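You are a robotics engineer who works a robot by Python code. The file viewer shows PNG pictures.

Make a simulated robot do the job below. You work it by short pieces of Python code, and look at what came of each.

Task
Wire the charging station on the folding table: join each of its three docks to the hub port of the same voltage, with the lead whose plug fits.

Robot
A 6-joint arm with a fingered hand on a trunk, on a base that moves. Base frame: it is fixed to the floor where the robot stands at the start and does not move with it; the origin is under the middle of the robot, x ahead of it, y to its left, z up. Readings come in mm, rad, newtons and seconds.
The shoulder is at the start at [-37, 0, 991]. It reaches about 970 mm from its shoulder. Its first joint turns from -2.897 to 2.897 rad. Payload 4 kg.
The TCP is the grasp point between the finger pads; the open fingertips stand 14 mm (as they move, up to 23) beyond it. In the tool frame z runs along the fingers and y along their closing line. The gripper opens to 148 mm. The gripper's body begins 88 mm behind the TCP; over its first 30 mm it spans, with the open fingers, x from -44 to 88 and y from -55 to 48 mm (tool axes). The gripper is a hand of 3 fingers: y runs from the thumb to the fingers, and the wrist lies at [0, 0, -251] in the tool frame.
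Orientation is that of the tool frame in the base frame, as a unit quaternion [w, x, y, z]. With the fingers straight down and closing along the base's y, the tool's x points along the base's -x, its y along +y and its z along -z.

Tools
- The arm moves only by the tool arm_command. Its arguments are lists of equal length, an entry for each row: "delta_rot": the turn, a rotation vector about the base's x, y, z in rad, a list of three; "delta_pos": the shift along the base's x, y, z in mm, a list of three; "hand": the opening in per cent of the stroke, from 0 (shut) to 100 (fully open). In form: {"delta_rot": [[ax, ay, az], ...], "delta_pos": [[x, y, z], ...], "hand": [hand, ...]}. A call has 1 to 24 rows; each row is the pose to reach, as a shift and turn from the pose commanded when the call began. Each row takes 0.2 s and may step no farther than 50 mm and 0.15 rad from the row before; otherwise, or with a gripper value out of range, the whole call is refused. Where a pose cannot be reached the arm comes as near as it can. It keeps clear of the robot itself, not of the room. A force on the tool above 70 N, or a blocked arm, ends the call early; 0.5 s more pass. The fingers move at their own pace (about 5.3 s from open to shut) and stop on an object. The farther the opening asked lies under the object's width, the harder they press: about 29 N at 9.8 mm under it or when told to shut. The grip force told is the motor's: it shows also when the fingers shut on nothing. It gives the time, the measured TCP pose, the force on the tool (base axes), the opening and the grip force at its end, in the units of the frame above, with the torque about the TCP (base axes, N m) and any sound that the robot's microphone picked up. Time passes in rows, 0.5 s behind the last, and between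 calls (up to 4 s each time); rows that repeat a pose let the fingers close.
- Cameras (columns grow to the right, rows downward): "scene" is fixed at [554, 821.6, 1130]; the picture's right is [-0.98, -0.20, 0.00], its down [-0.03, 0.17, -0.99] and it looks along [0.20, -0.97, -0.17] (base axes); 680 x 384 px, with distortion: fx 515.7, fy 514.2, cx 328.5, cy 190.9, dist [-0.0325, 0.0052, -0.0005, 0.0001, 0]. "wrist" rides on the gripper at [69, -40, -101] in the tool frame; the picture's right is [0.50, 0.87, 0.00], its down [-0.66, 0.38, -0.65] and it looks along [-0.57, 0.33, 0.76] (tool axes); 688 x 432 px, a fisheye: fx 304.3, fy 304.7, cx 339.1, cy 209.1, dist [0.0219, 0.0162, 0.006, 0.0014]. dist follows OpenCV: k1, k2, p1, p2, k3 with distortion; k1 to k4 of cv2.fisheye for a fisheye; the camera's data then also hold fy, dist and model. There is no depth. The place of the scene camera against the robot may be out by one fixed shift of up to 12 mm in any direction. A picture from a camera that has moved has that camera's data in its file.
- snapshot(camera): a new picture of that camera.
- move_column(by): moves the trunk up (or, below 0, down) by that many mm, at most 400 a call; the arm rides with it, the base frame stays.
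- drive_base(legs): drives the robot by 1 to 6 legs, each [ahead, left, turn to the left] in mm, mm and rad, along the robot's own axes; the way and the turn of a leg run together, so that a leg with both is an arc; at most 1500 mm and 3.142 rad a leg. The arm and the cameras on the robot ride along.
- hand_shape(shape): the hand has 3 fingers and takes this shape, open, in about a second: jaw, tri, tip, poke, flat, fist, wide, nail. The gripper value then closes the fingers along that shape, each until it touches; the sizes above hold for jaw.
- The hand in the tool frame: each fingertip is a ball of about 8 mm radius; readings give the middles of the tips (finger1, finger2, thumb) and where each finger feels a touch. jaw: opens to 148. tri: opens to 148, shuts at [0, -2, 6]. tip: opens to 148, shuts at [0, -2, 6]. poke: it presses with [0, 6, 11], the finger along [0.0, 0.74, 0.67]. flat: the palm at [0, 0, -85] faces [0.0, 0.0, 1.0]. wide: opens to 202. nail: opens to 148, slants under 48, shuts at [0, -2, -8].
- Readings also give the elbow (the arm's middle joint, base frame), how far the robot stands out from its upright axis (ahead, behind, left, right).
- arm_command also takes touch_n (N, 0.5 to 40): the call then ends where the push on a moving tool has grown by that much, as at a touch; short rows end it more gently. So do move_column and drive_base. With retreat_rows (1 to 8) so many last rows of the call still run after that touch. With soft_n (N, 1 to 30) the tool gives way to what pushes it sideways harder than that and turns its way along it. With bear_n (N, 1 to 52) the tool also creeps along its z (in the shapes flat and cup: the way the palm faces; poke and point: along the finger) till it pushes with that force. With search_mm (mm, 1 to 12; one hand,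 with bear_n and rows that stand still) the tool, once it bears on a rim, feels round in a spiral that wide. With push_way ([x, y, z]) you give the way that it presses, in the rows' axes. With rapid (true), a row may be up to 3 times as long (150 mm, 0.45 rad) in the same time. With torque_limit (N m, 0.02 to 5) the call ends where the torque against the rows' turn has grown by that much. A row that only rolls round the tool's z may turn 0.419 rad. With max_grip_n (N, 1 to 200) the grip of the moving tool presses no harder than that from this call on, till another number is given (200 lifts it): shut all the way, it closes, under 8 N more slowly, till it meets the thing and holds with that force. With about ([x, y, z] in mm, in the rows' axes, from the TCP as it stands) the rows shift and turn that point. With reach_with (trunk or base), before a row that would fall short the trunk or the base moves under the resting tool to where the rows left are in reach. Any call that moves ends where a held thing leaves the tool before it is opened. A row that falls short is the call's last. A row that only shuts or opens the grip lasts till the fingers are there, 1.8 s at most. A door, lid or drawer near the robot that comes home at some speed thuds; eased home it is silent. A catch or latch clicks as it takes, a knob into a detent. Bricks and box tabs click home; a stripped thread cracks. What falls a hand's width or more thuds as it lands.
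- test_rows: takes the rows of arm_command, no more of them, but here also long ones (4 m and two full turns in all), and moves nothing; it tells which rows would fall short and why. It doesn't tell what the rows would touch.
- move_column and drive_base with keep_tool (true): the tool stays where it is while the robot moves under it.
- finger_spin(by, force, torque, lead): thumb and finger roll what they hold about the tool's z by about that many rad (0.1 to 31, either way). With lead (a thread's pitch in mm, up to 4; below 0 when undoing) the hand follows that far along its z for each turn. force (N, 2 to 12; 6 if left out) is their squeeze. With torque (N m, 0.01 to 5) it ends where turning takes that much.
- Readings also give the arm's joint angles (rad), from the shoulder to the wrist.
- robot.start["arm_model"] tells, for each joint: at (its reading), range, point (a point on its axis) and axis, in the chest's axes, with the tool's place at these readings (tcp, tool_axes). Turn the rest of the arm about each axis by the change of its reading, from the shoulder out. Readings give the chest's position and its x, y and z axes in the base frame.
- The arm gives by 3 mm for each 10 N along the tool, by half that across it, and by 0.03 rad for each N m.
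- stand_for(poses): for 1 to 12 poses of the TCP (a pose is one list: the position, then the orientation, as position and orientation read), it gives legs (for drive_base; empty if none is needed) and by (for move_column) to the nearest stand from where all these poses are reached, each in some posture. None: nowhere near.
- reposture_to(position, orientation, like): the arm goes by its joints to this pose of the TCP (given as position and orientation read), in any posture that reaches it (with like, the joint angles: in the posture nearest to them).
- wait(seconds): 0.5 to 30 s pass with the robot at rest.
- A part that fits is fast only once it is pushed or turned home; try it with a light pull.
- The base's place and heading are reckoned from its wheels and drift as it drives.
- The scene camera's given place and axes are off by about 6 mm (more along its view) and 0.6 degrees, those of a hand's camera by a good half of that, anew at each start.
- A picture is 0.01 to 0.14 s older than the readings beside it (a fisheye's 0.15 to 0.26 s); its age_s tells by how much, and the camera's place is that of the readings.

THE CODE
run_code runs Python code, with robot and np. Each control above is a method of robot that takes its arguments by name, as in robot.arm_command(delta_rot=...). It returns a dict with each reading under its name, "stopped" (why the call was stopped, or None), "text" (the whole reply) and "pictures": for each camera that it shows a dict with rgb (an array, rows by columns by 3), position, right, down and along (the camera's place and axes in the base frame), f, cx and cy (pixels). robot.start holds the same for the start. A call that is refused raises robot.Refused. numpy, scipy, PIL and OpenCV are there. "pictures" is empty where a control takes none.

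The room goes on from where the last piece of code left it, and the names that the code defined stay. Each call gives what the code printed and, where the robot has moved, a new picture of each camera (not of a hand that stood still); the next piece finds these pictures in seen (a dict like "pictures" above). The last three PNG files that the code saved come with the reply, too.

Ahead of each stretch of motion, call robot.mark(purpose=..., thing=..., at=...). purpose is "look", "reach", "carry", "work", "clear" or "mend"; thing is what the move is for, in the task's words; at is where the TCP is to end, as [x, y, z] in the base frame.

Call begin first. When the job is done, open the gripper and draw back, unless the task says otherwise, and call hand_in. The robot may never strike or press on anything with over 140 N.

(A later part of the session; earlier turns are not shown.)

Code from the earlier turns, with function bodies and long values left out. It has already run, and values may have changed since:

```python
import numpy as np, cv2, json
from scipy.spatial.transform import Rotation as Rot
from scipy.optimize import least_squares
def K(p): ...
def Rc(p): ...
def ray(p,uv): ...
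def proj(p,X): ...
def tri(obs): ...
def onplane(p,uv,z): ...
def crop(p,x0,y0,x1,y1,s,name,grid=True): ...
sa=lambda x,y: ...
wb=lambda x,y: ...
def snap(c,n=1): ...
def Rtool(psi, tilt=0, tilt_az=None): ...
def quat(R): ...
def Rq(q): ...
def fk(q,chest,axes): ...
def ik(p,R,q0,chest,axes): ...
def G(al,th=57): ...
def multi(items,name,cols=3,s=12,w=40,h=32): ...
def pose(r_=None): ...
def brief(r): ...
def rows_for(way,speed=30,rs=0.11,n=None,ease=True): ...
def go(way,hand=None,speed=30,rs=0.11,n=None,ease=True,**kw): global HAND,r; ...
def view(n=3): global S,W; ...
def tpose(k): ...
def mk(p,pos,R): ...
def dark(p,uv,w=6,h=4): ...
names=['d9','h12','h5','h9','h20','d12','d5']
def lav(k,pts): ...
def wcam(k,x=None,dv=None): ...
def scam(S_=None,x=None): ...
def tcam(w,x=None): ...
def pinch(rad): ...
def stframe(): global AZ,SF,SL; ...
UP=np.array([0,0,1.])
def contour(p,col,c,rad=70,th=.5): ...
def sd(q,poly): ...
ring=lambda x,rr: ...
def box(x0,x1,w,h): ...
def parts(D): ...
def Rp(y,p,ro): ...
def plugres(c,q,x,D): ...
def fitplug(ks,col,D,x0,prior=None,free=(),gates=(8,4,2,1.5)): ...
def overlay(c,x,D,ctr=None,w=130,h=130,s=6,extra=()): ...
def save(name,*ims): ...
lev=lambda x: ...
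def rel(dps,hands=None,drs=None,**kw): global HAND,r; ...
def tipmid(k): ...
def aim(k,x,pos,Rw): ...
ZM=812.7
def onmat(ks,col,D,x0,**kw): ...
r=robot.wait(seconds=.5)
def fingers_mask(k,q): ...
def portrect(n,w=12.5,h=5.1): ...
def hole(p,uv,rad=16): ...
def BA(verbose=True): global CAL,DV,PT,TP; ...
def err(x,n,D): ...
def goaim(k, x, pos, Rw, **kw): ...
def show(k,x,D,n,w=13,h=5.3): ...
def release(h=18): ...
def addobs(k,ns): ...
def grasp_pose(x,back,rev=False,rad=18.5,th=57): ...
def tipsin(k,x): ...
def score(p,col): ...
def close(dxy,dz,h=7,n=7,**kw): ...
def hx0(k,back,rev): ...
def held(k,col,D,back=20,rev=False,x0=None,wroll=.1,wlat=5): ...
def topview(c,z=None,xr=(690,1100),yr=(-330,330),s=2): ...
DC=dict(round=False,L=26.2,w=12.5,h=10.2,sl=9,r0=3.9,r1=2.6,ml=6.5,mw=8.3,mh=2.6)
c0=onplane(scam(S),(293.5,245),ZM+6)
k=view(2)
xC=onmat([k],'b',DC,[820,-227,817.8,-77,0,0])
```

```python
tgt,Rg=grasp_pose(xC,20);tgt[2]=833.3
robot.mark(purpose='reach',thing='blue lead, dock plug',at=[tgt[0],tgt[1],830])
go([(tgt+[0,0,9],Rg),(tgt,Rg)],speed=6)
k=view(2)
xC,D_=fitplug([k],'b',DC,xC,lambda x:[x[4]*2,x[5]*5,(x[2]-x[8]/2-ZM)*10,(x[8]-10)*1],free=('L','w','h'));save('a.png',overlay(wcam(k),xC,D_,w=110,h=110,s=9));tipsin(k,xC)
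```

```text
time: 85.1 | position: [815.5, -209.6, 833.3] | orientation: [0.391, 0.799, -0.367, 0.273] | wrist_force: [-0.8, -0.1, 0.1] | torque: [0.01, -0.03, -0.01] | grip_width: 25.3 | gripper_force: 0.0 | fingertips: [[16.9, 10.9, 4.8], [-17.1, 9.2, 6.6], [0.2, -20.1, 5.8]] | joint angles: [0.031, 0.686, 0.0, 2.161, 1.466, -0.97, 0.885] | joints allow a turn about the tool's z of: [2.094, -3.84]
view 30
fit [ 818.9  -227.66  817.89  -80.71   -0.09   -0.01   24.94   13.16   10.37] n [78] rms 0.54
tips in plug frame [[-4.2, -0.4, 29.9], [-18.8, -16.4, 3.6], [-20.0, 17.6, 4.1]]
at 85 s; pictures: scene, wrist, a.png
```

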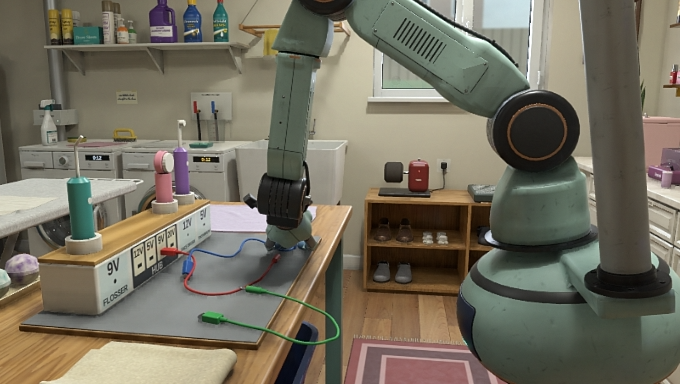

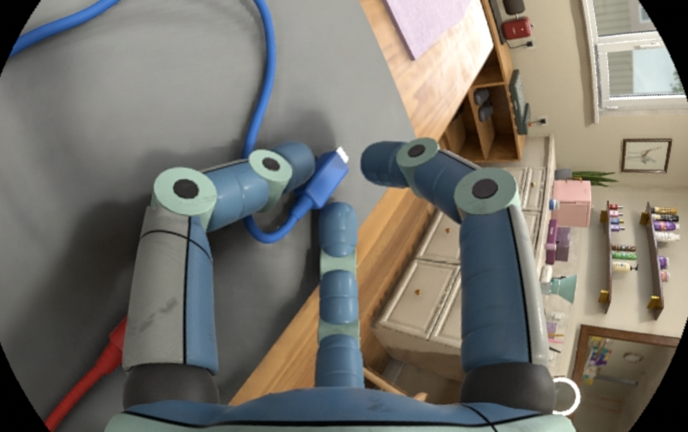

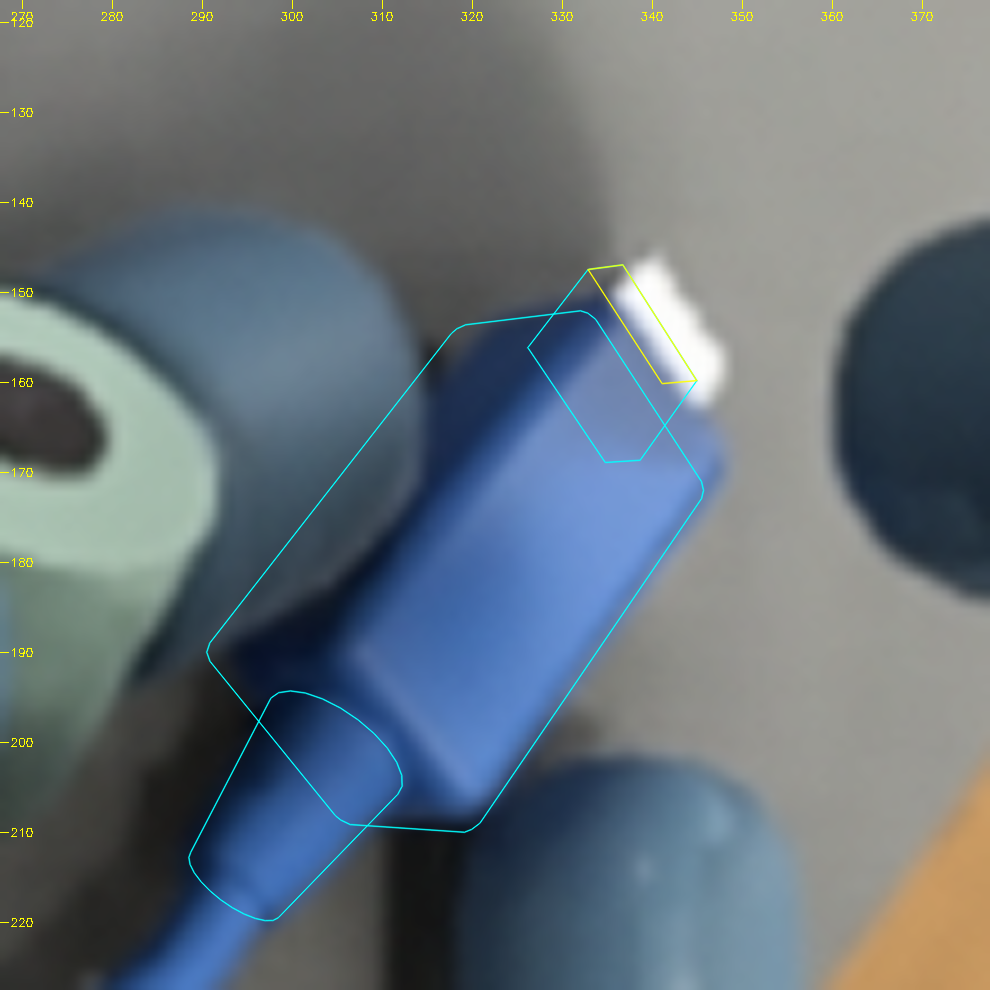

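```python
def mpt(n,D):
    # e.g. 'FLT' front-left-top, 'RRB' rear-right-bottom, 'MLT' metal tip, 'SRE' strain relief end centre, 'MCC' pin tip centre
    e=.3
    if n=='SRE': return np.array([-D['L']-D['sl'],0,0])
    sy={'L':1,'R':-1,'C':0}[n[1]];sz={'T':1,'B':-1,'C':0}[n[2]]
    if n[0]=='M': return np.array([D['ml'],sy*(D['mw']/2-.4),sz*(D['mh']/2-.4)])
    return np.array([-e if n[0]=='F' else -D['L']+e,sy*(D['w']/2-e),sz*(D['h']/2-e)])
def fitpts(obs,D,x0,prior,free=()):
    DD=lambda x:{**D,**dict(zip(free,x[6:]))}
    f=lambda x:np.concatenate([(proj(c,x[:3]+Rp(*x[3:6])@mpt(n,DD(x)))-uv)*2 for c,d in obs for n,uv in d.items()]+[np.array(prior(x))])
    s=least_squares(f,np.r_[x0,[D[k_] for k_ in free]]);print('fit',s.x,'res',(s.fun/2).round(1));return s.x[:6],DD(s.x)
xC,D_=fitpts([(wcam(30),dict(RLT=(305,190),FLT=(334.5,150),FRT=(348.5,168),RRT=(320.5,208),FLB=(320,153.5),RLB=(292,190.5),MLT=(340,145.7),MRT=(348.5,159),SRE=(294,216)))],DC,xC,lambda x:[x[4]*.5,x[5]*2,(x[2]-x[8]/2-ZM)*10],free=('L','w','h','ml'));tipsin(30,xC)
close([0,0],829.8-r['position'][2],h=0,n=7,max_grip_n=11)
k=view(1);crop(W,270,120,390,240,8,'c.png')
```

```text
fit [ 818.66 -229.56  817.97  -81.05    0.53   -1.14   26.23   12.34   10.51    6.81] res [ 0.6  0.1  1.3  0.8 -0.5  1.5 -0.2  0.9  1.3 -0.7 -0.5 -0.2 -0.7 -0.  -1.7 -1.8  0.2 -0.7  0.1 -1.1  0.1]
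tips in plug frame [[-5.7, -0.5, 29.9], [-20.5, -16.1, 3.4], [-21.9, 17.9, 4.6]]
time: 87.4 | position: [814.6, -210.4, 831.1] | orientation: [0.391, 0.799, -0.367, 0.274] | wrist_force: [0.0, 0.0, 1.1] | mean force: [-0.13, -0.27, 1.15] | torque: [-0.05, -0.03, 0.0] | grip_width: 9.3 | gripper_force: 7.9 | fingertips: [[1.4, 2.1, 5.2], [-12.9, 7.6, 5.1], [-0.8, -13.1, 4.5]] | touch: [[-2.4, -0.6, 9.1], [-9.2, 2.8, 6.1], [-2.0, -8.0, 4.8]] | joint angles: [0.035, 0.693, 0.0, 2.161, 1.457, -0.97, 0.894] | joints allow a turn about the tool's z of: [2.094, -3.84]
view 31
at 87 s; pictures: scene, wrist, c.png
```

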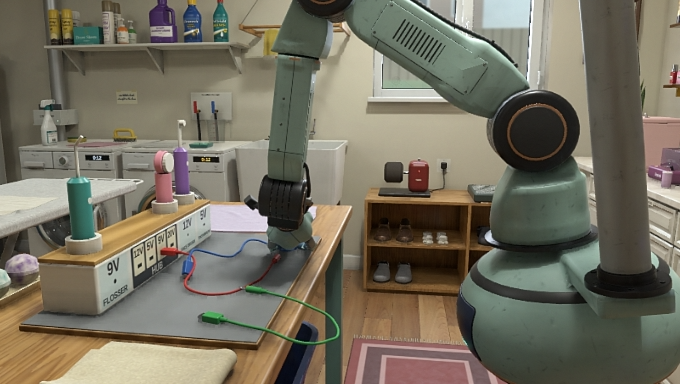

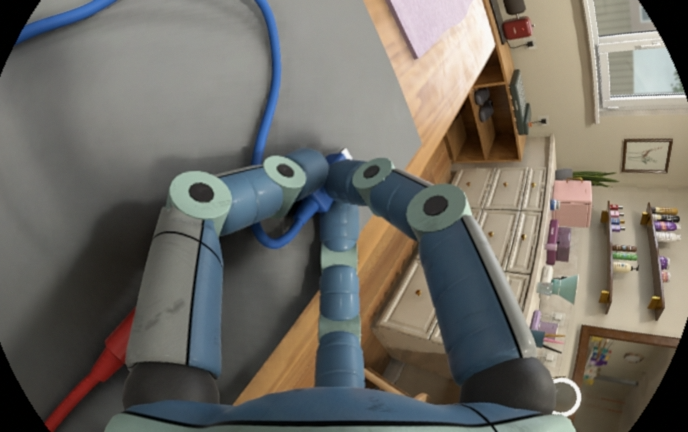

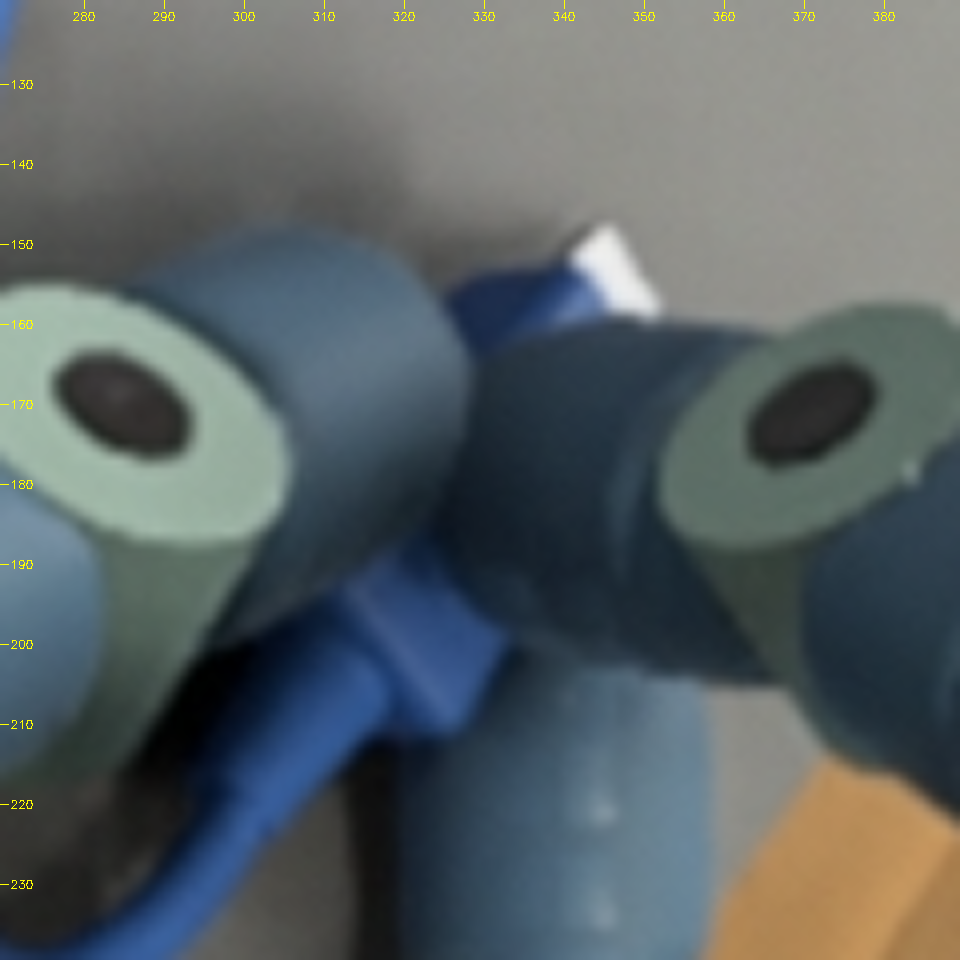

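```python
DC.update(L=26.2,w=12.3,h=10.3,ml=6.8)
def heldpts(k,d,D,back=19,extra=(),wroll=.15):
    x1,m,yaw=hx0(k,back,False)
    x,_=fitpts([(wcam(k),d)]+list(extra),D,x1,lambda x:[(Rp(*x[3:6]).T@(m-x[:3]))[1]*3,x[5]*(10 if D['round'] else wroll),(x[3]-yaw)*.15,x[4]*.1]);tipsin(k,x);return x
x=heldpts(31,dict(RLT=(312.5,193),FLT=(340.7,152.3),RRT=(326,211.7),FLB=(327.5,154.5),MLT=(345.7,147.5),SRE=(299,220)),DC)
goal=aim(31,x,PT['d5']-SF*20,Rp(AZ,0,x[5]*.5));print(goal[0])
robot.mark(purpose='carry',thing='blue lead, dock plug to the 5V toothbrush dock',at=goal[0].tolist())
p,R=pose()
go([(p+[3,0,25],R),([890,-222,885],G(-35)),goal],speed=10,rs=.1)
k=view(3);crop(W,270,95,400,235,8,'c.png');crop(S,150,190,290,290,8,'b.png')
```

```text
fit [ 817.62 -229.79  819.43  -80.92    0.59   -1.16] res [-1.1  0.3  1.1  0.4  0.3  0.6 -0.5  0.  -0.5 -0.3  0.7 -0.9 -0.1 -0.1 -0.1  0. ]
tips in plug frame [[-13.9, -0.1, 10.3], [-19.0, -12.1, 2.2], [-20.1, 11.9, 3.0]]
[ 986.88 -227.81  864.52]
time: 92.7 | position: [988.0, -226.7, 863.6] | orientation: [0.105, 0.844, 0.254, 0.461] | wrist_force: [0.2, -0.1, 0.0] | torque: [-0.01, -0.02, 0.0] | grip_width: 8.8 | gripper_force: 8.8 | fingertips: [[0.0, 0.0, 4.1], [-11.0, 7.9, 5.2], [-0.8, -13.1, 4.5]] | touch: [[-3.2, -1.9, 6.0], [-8.6, 3.1, 4.9], [-2.6, -7.6, 5.4]] | joint angles: [0.567, 0.696, 0.0, 1.944, -0.859, -0.768, 1.454] | joints allow a turn about the tool's z of: [1.571, -4.363]
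view 32
at 93 s; pictures: scene, wrist, c.png, b.png
```

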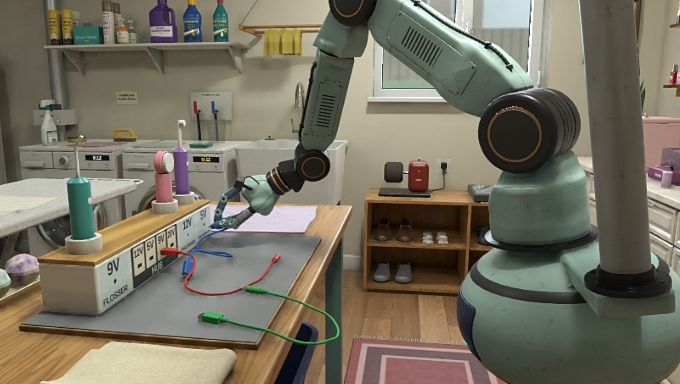

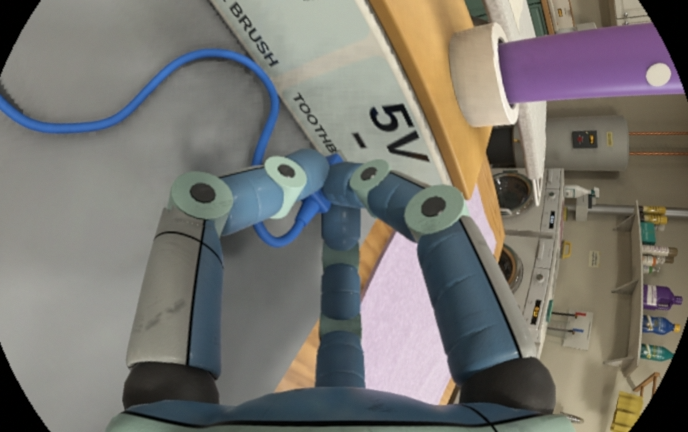

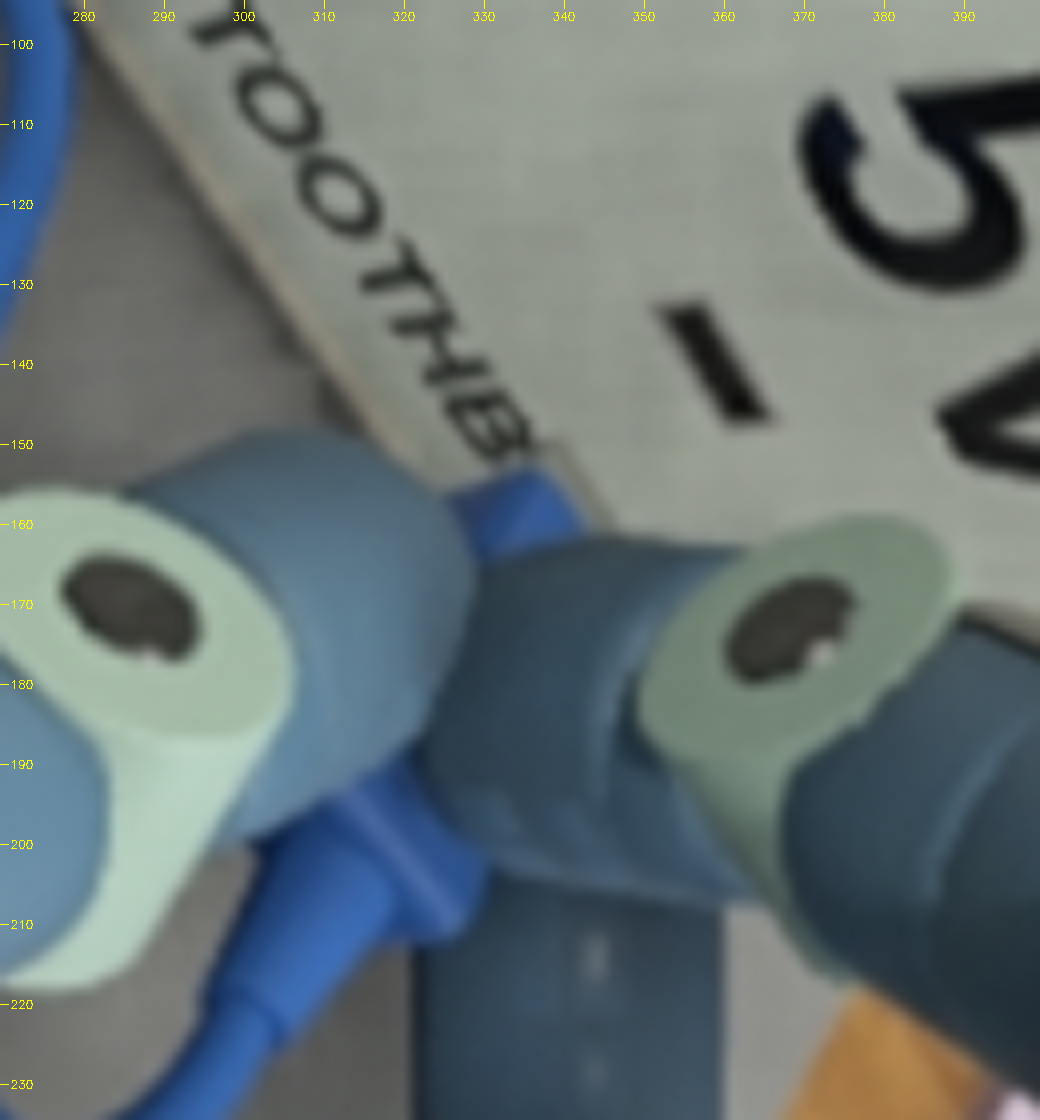

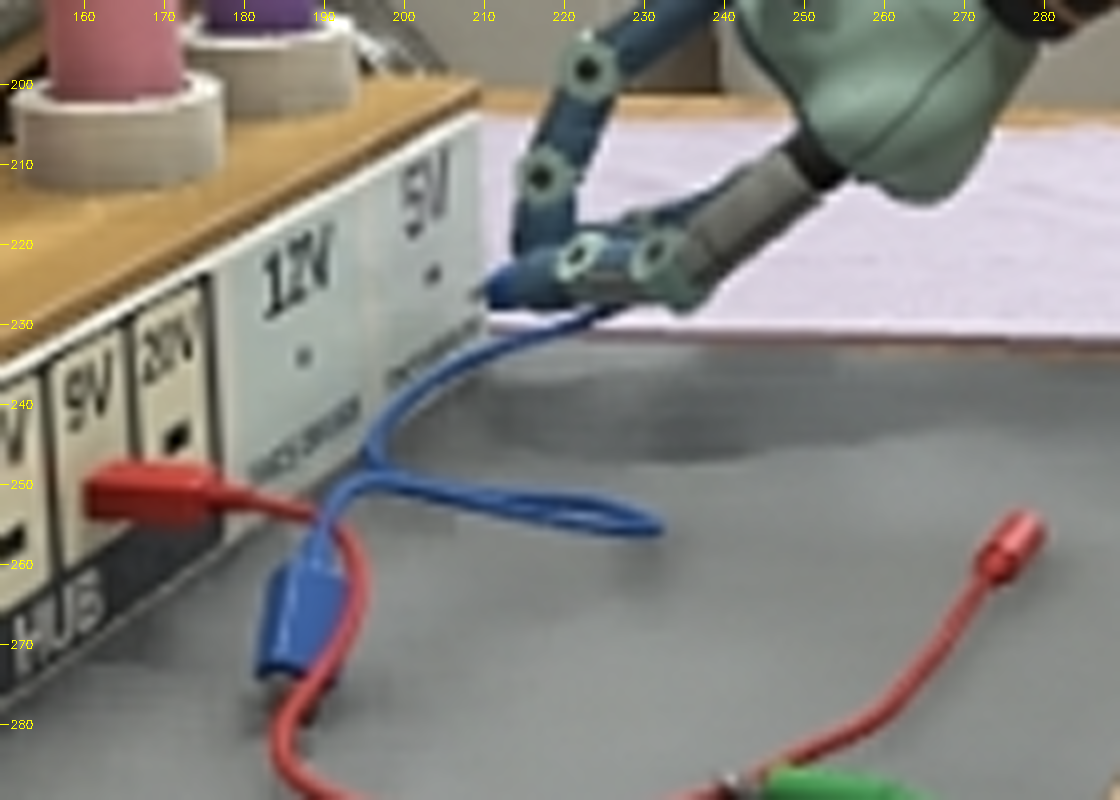

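```python
addobs(32,['d5']);BA(False);print({n:PT[n] for n in names})
x=heldpts(32,dict(RLT=(311.3,193.5),FLT=(336,153),RRT=(326,212),FLB=(324,157),MLT=(340,149.5),SRE=(299.5,221)),DC);err(x,'d5',DC);show(32,x,DC,'d5',9.2,3.4)
```

```text
32 d5 [-1.71  0.02]
cal [-1.9   2.37  1.69] [-0.37  0.06  0.04] [-8.48 -4.4   1.08] [-0.51  0.77  0.26] rms 0.75 AZ 2.54
{'d9': array([1010.71,  137.82,  852.35]), 'h12': array([1014.09,   61.31,  852.38]), 'h5': array([1015.97,   19.58,  852.39]), 'h9': array([1017.83,  -22.13,  852.38]), 'h20': array([1019.64,  -63.86,  852.4 ]), 'd12': array([1023.01, -139.49,  852.4 ]), 'd5': array([1026.88, -227.19,  852.41])}
fit [1007.6  -227.2   850.65    2.11   -4.8    -4.08] res [-1.1 -0.1  1.3  0.4  0.3  0.5 -1.3  0.3  0.2 -0.6  0.6 -0.5  0.2 -0.3 -0.1 -0.2]
tips in plug frame [[-16.1, 0.4, 9.7], [-17.5, -11.5, 3.4], [-19.6, 11.7, 4.0]]
tip vs port: ahead -12.49 left 0.79 up -2.33 | yaw -0.4 pitch -4.8 roll -4.1
at 93 s; pictures: a.png
```

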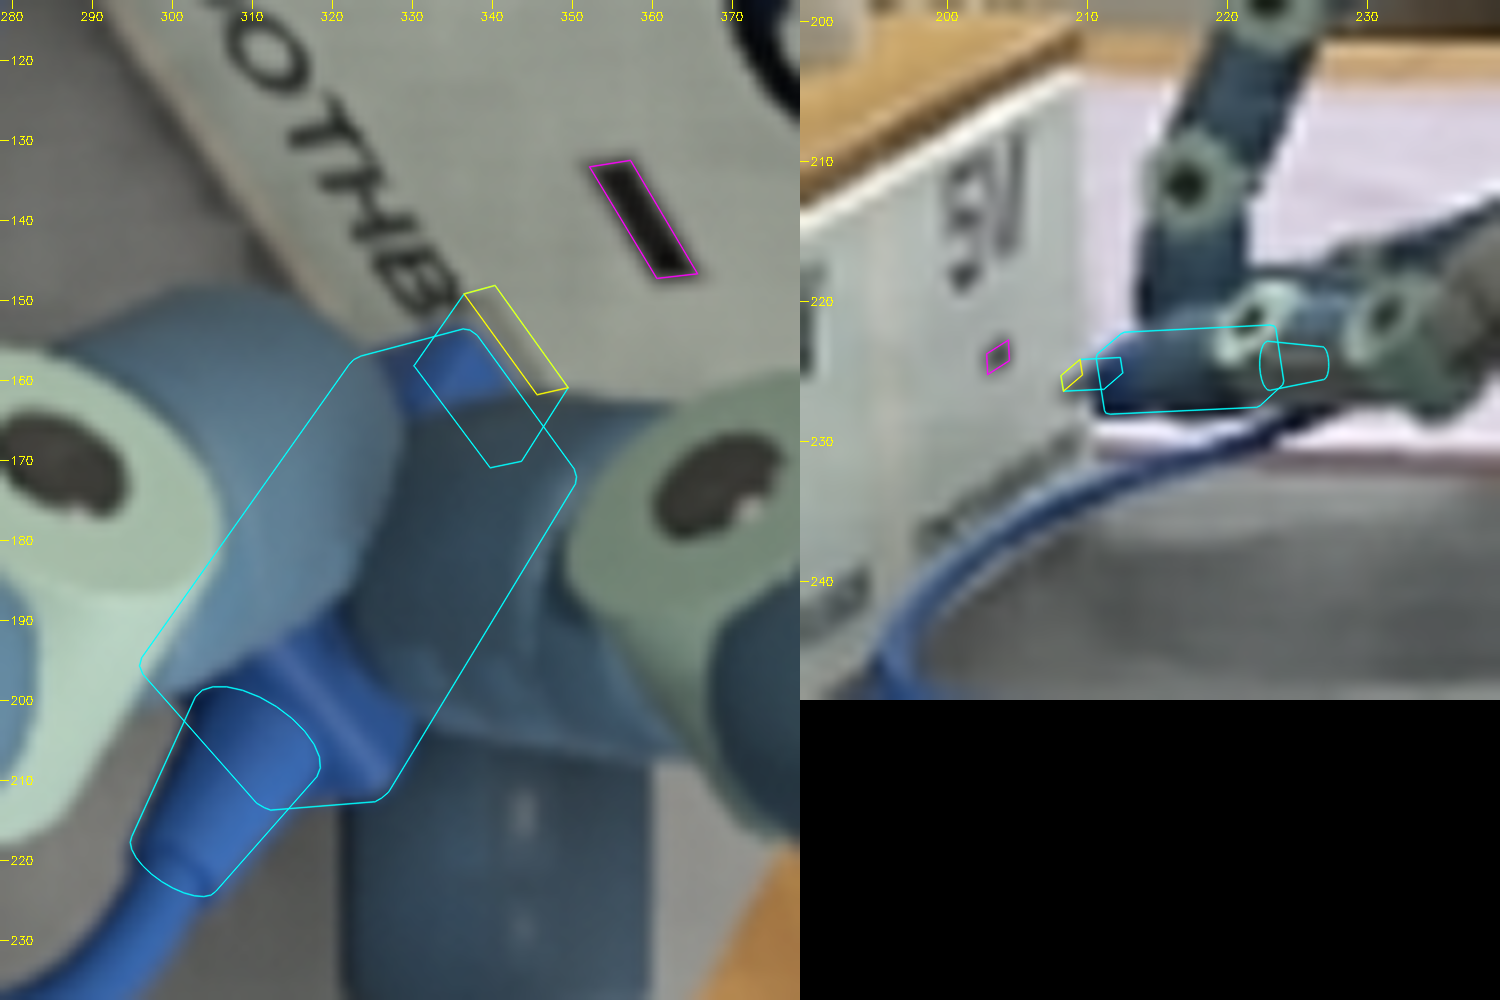

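```python
def carried(k0,x,k1):
    p0,R0=tipmid(k0);p1,R1=tipmid(k1);dR=R1@R0.T;e=Rot.from_matrix(dR@Rp(*x[3:])).as_euler('ZYX',degrees=True)
    return np.r_[p1+dR@(x[:3]-p0),e[0],-e[1],e[2]]
x32=x
goaim(32,x,PT['d5']-SF*9.5,Rp(AZ,0.5,-1.5),speed=4)
k=view(4);x=carried(32,x32,k);err(x,'d5',DC);show(k,x,DC,'d5',9.2,3.4);crop(W,285,125,385,235,9,'c.png')
```

```text
time: 93.7 | position: [996.3, -227.3, 865.0] | orientation: [0.094, 0.823, 0.241, 0.505] | wrist_force: [0.6, -0.3, 0.4] | torque: [0.0, -0.02, -0.01] | grip_width: 8.8 | gripper_force: 9.6 | fingertips: [[0.0, 0.0, 4.1], [-11.0, 7.9, 5.2], [-0.8, -13.1, 4.5]] | touch: [[-3.4, -2.0, 5.7], [-9.3, 2.9, 4.9], [-1.9, -8.1, 5.6]] | joint angles: [0.583, 0.75, 0.0, 1.92, -0.843, -0.892, 1.454] | joints allow a turn about the tool's z of: [1.571, -4.363]
view 33
tip vs port: ahead -2.96 left 0.87 up 0.64 | yaw 0.2 pitch 0.5 roll -1.5
at 94 s; pictures: scene, wrist, a.png, c.png
```

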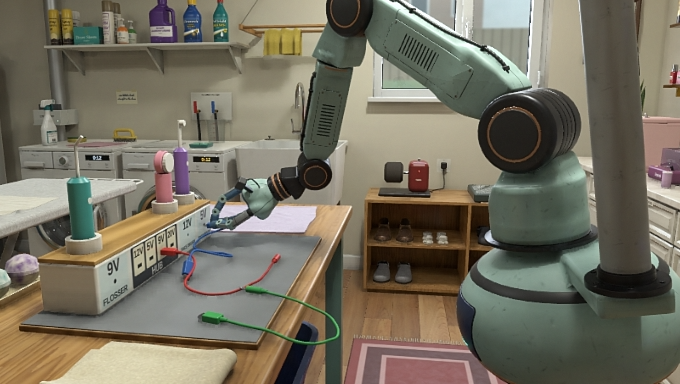

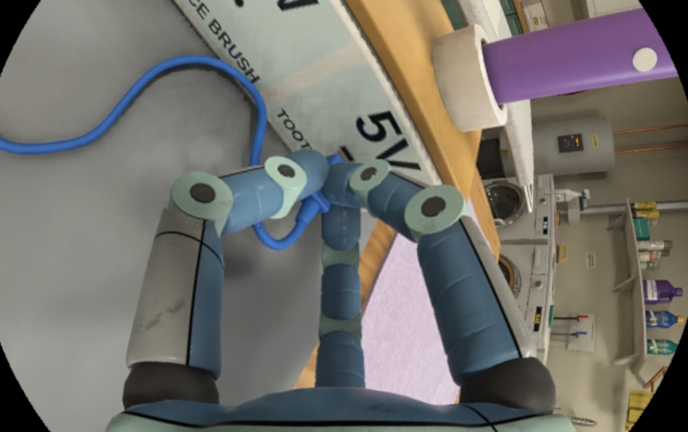

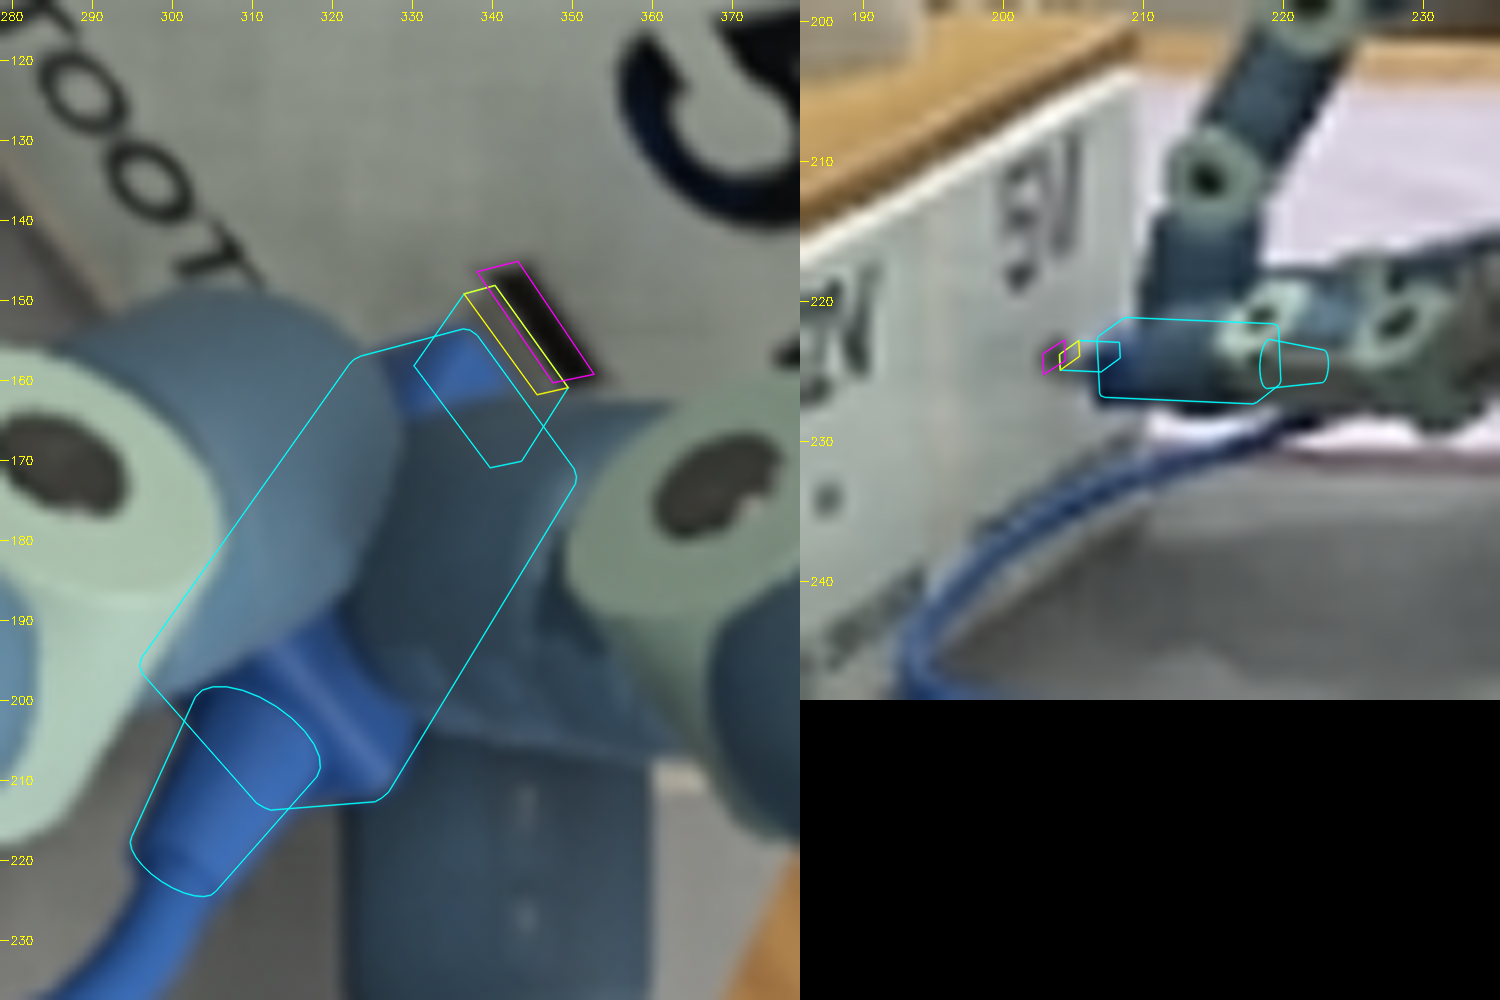

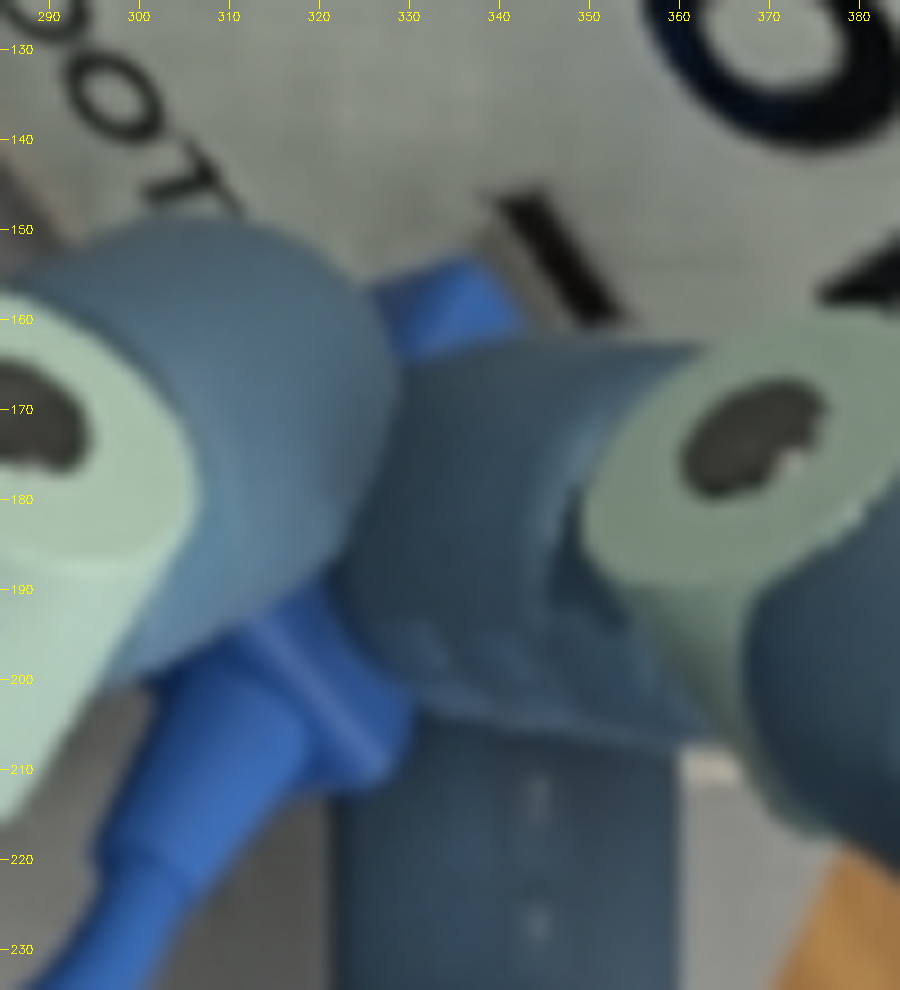

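```python
robot.mark(purpose='work',thing='blue lead, dock plug into the 5V toothbrush dock',at=(pose()[0]+SF*10).tolist())
rel([SF*d+UP*.5-SL*.3 for d in [.5,2,3.5,5,6.5,8,9.5,11]],touch_n=5,max_grip_n=16)
k=view(2);x=carried(32,x32,k);err(x,'d5',DC);show(k,x,DC,'d5',9.2,3.4);crop(W,285,125,385,235,9,'c.png')
```

```text
time: 94.6 | position: [998.9, -227.9, 863.8] | orientation: [0.093, 0.823, 0.242, 0.505] | wrist_force: [-0.5, -0.4, -0.3] | torque: [0.0, 0.0, 0.02] | grip_width: 1.6 | gripper_force: 0.1 | fingertips: [[-0.9, -0.6, 4.8], [-10.5, 9.5, 5.9], [0.3, -13.5, 7.0]] | joint angles: [0.581, 0.752, 0.0, 1.913, -0.845, -0.888, 1.459] | joints allow a turn about the tool's z of: [1.571, -4.363] | stopped in row 3: the held thing left the tool; the commanded pose is now the measured one
view 34
tip vs port: ahead -0.71 left 0.46 up 0.33 | yaw 0.2 pitch 0.5 roll -1.5
at 95 s; pictures: scene, wrist, a.png, c.png
```

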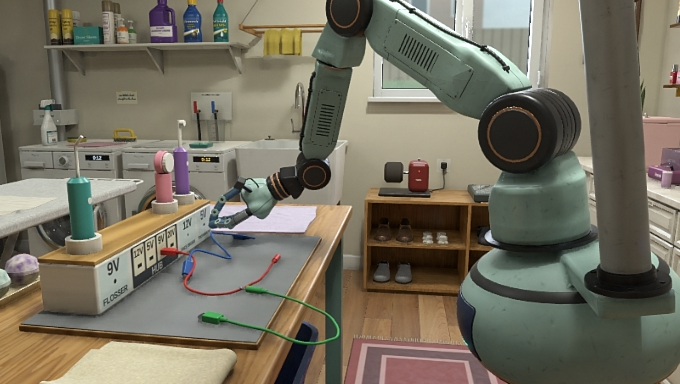

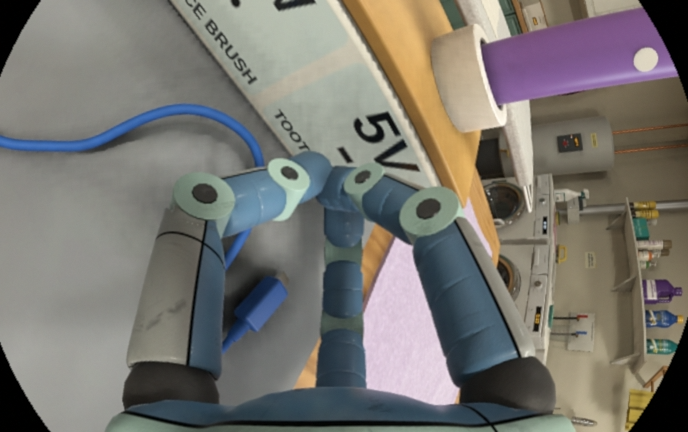

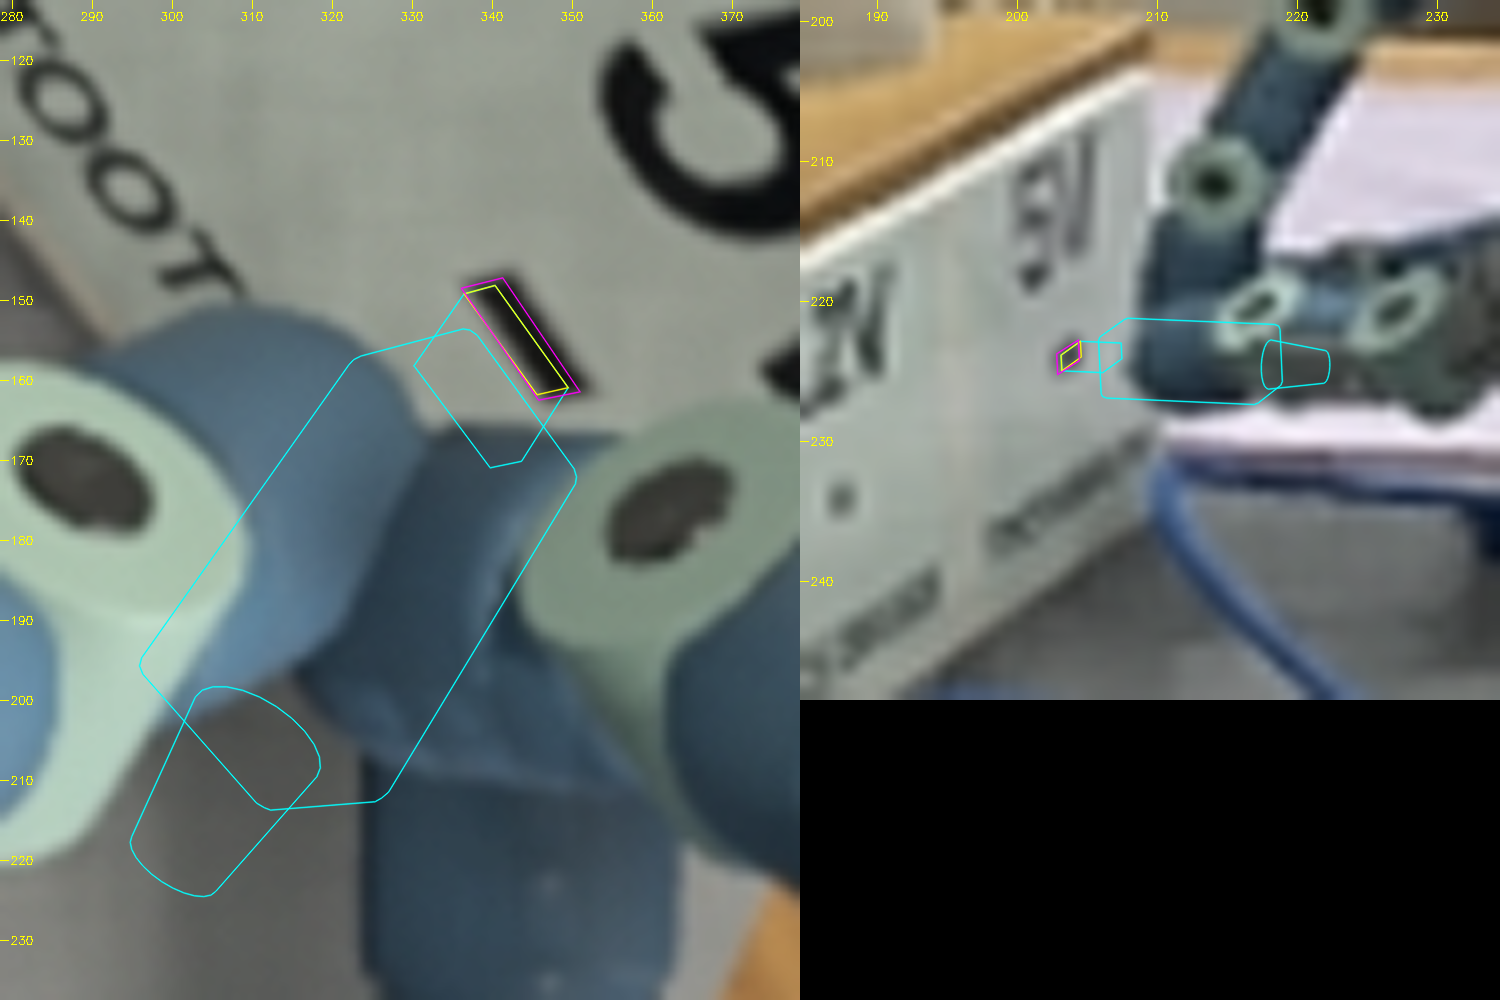

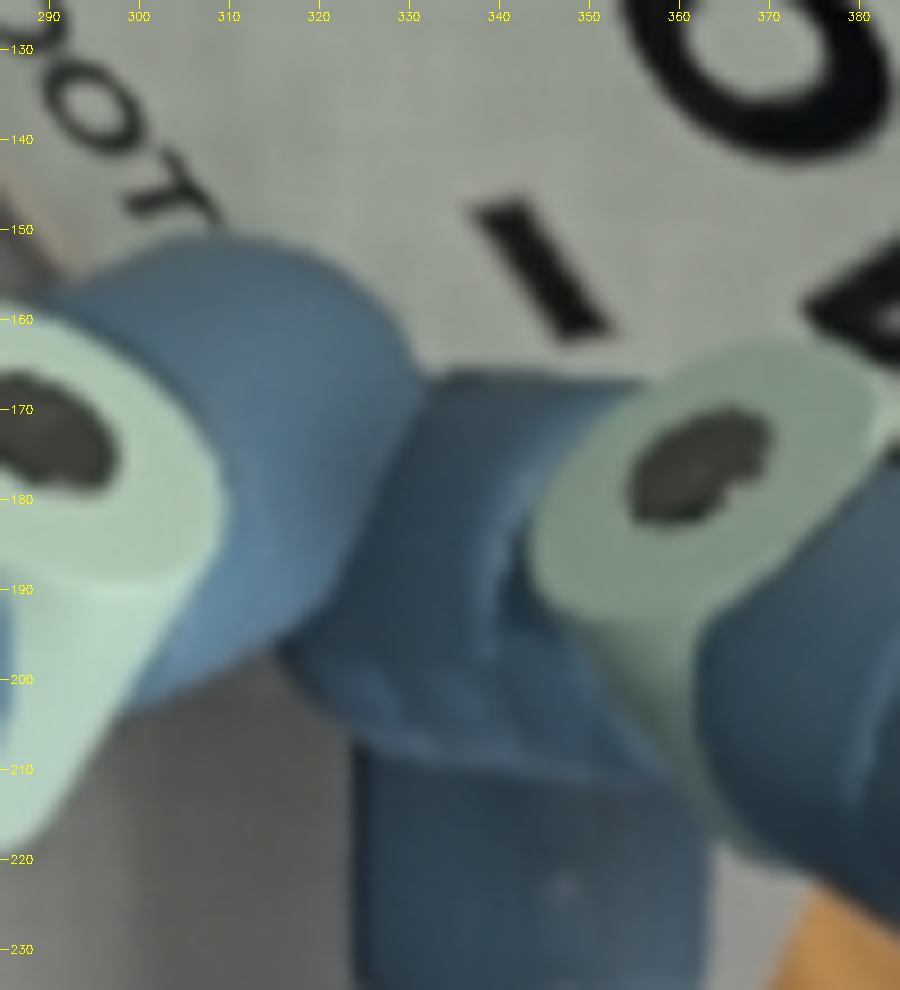

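```python
k=view(2)
xC=onmat([k],'b',DC,np.r_[onplane(wcam(k),(274,285),ZM+5),0,0,0]);save('b.png',overlay(wcam(k),xC,DC))
tgt,Rg=grasp_pose(xC,19.5);print(tgt)
robot.mark(purpose='mend',thing='blue lead, dock plug',at=[tgt[0],tgt[1],830])
p,R=pose()
go([(p+[-20,-3,2],R),(tgt+[0,0,18],Rg)],hand=16,speed=10)
k=view(2);xC=onmat([k],'b',DC,xC);save('a.png',overlay(wcam(k),xC,DC));tipsin(k,xC)
```

```text
view 35
fit [ 968.43 -260.    817.93   -8.93   -0.25    0.03] n [139] rms 0.69
[ 949.17 -256.98  831.73]
time: 96.8 | position: [949.4, -256.5, 850.6] | orientation: [0.159, 0.864, 0.162, 0.449] | wrist_force: [-0.6, 0.4, -0.4] | torque: [-0.02, -0.01, 0.0] | grip_width: 23.0 | gripper_force: 0.0 | fingertips: [[17.2, 10.0, 6.2], [-17.8, 9.1, 5.7], [0.0, -20.6, 6.5]] | joint angles: [0.576, 0.691, 0.0, 2.077, -0.531, -0.819, 1.279] | joints allow a turn about the tool's z of: [1.745, -4.189]
view 36
fit [ 966.72 -259.77  817.86   -7.85    0.08   -0.01] n [68] rms 0.37
tips in plug frame [[-1.3, 1.0, 46.0], [-18.8, -15.5, 20.6], [-17.2, 19.1, 20.6]]
at 97 s; pictures: scene, wrist, b.png, a.png
```

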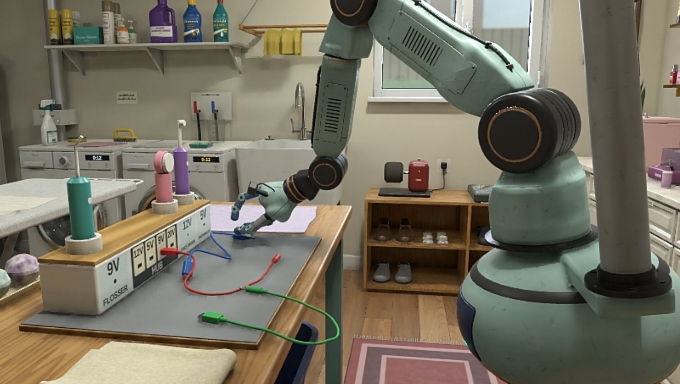

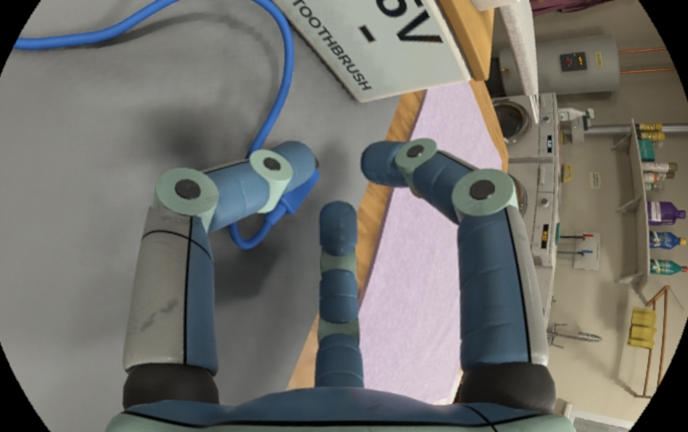

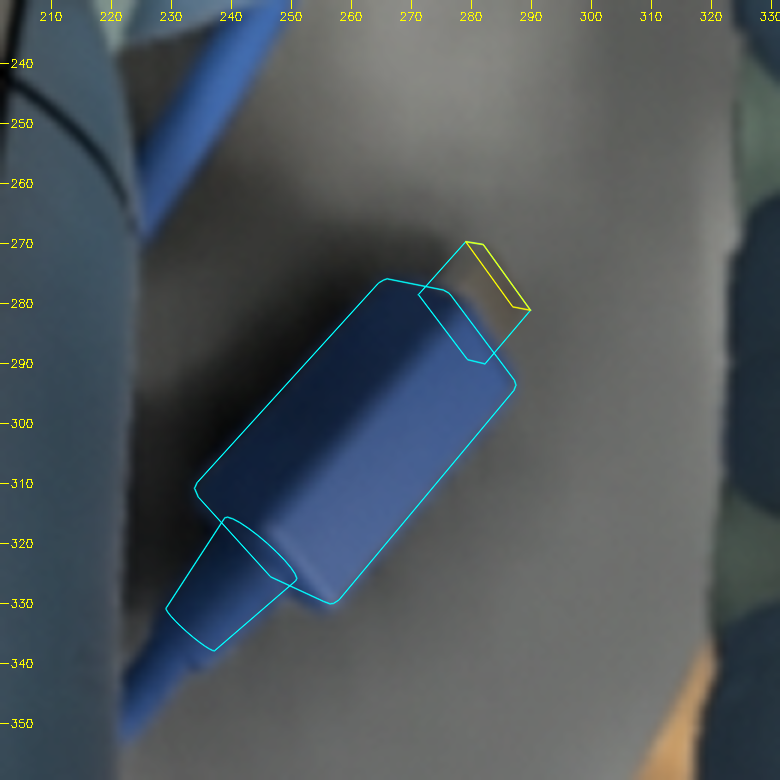

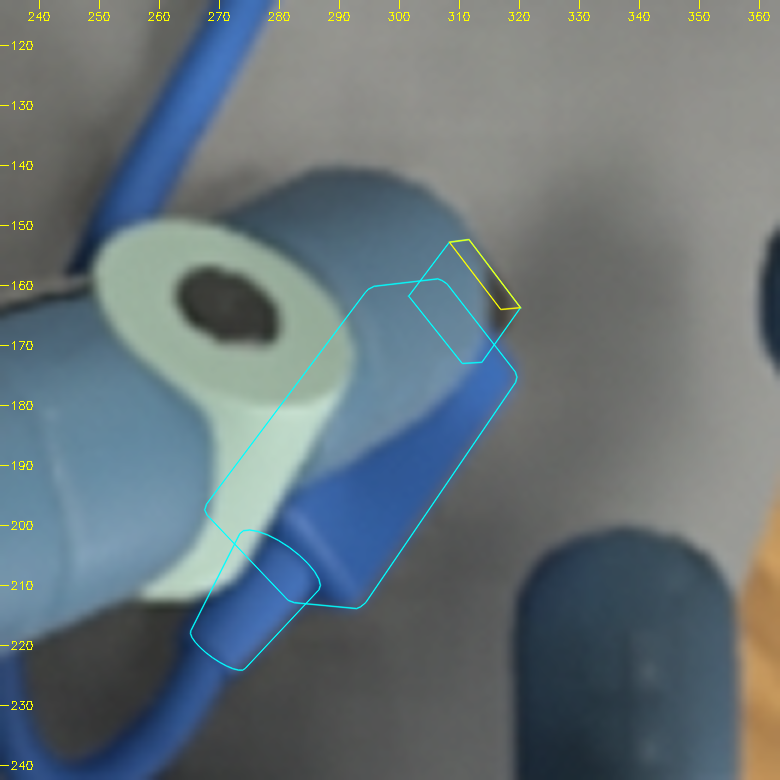

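```python
addobs(36,['d5'])
tgt,Rg=grasp_pose(np.r_[967.3,-259.8,xC[2],-8.3,0,0],20);tgt[2]=833
go([(tgt+[0,0,8],Rg),(tgt,Rg)],speed=6)
close([0,0],829.3-r['position'][2],h=0,n=7,max_grip_n=9)
k=view(1);crop(W,270,120,390,240,8,'c.png')
```

```text
36 d5 [-0.69  3.6 ]
time: 97.8 | position: [946.7, -257.1, 833.3] | orientation: [0.157, 0.863, 0.165, 0.45] | wrist_force: [0.0, 0.1, -0.2] | torque: [0.0, -0.02, 0.0] | grip_width: 23.0 | gripper_force: 0.0 | fingertips: [[17.2, 10.0, 6.2], [-17.8, 9.1, 5.7], [0.0, -20.6, 6.5]] | joint angles: [0.581, 0.737, 0.0, 2.065, -0.531, -0.85, 1.262] | joints allow a turn about the tool's z of: [1.745, -4.189]
time: 99.7 | position: [947.5, -257.9, 830.1] | orientation: [0.157, 0.863, 0.164, 0.452] | wrist_force: [1.2, 0.0, 2.3] | mean force: [0.36, 0.65, 3.54] | torque: [0.01, -0.06, 0.0] | grip_width: 7.6 | gripper_force: 9.4 | fingertips: [[1.4, 0.9, 5.0], [-12.2, 7.8, 5.3], [-0.4, -11.6, 5.4]] | touch: [[-0.3, 0.6, 10.9], [-8.8, 4.2, 5.3], [-2.9, -8.5, 5.7]] | joint angles: [0.581, 0.747, 0.0, 2.059, -0.529, -0.859, 1.258] | joints allow a turn about the tool's z of: [1.745, -4.189]
view 37
at 100 s; pictures: scene, wrist, c.png
```

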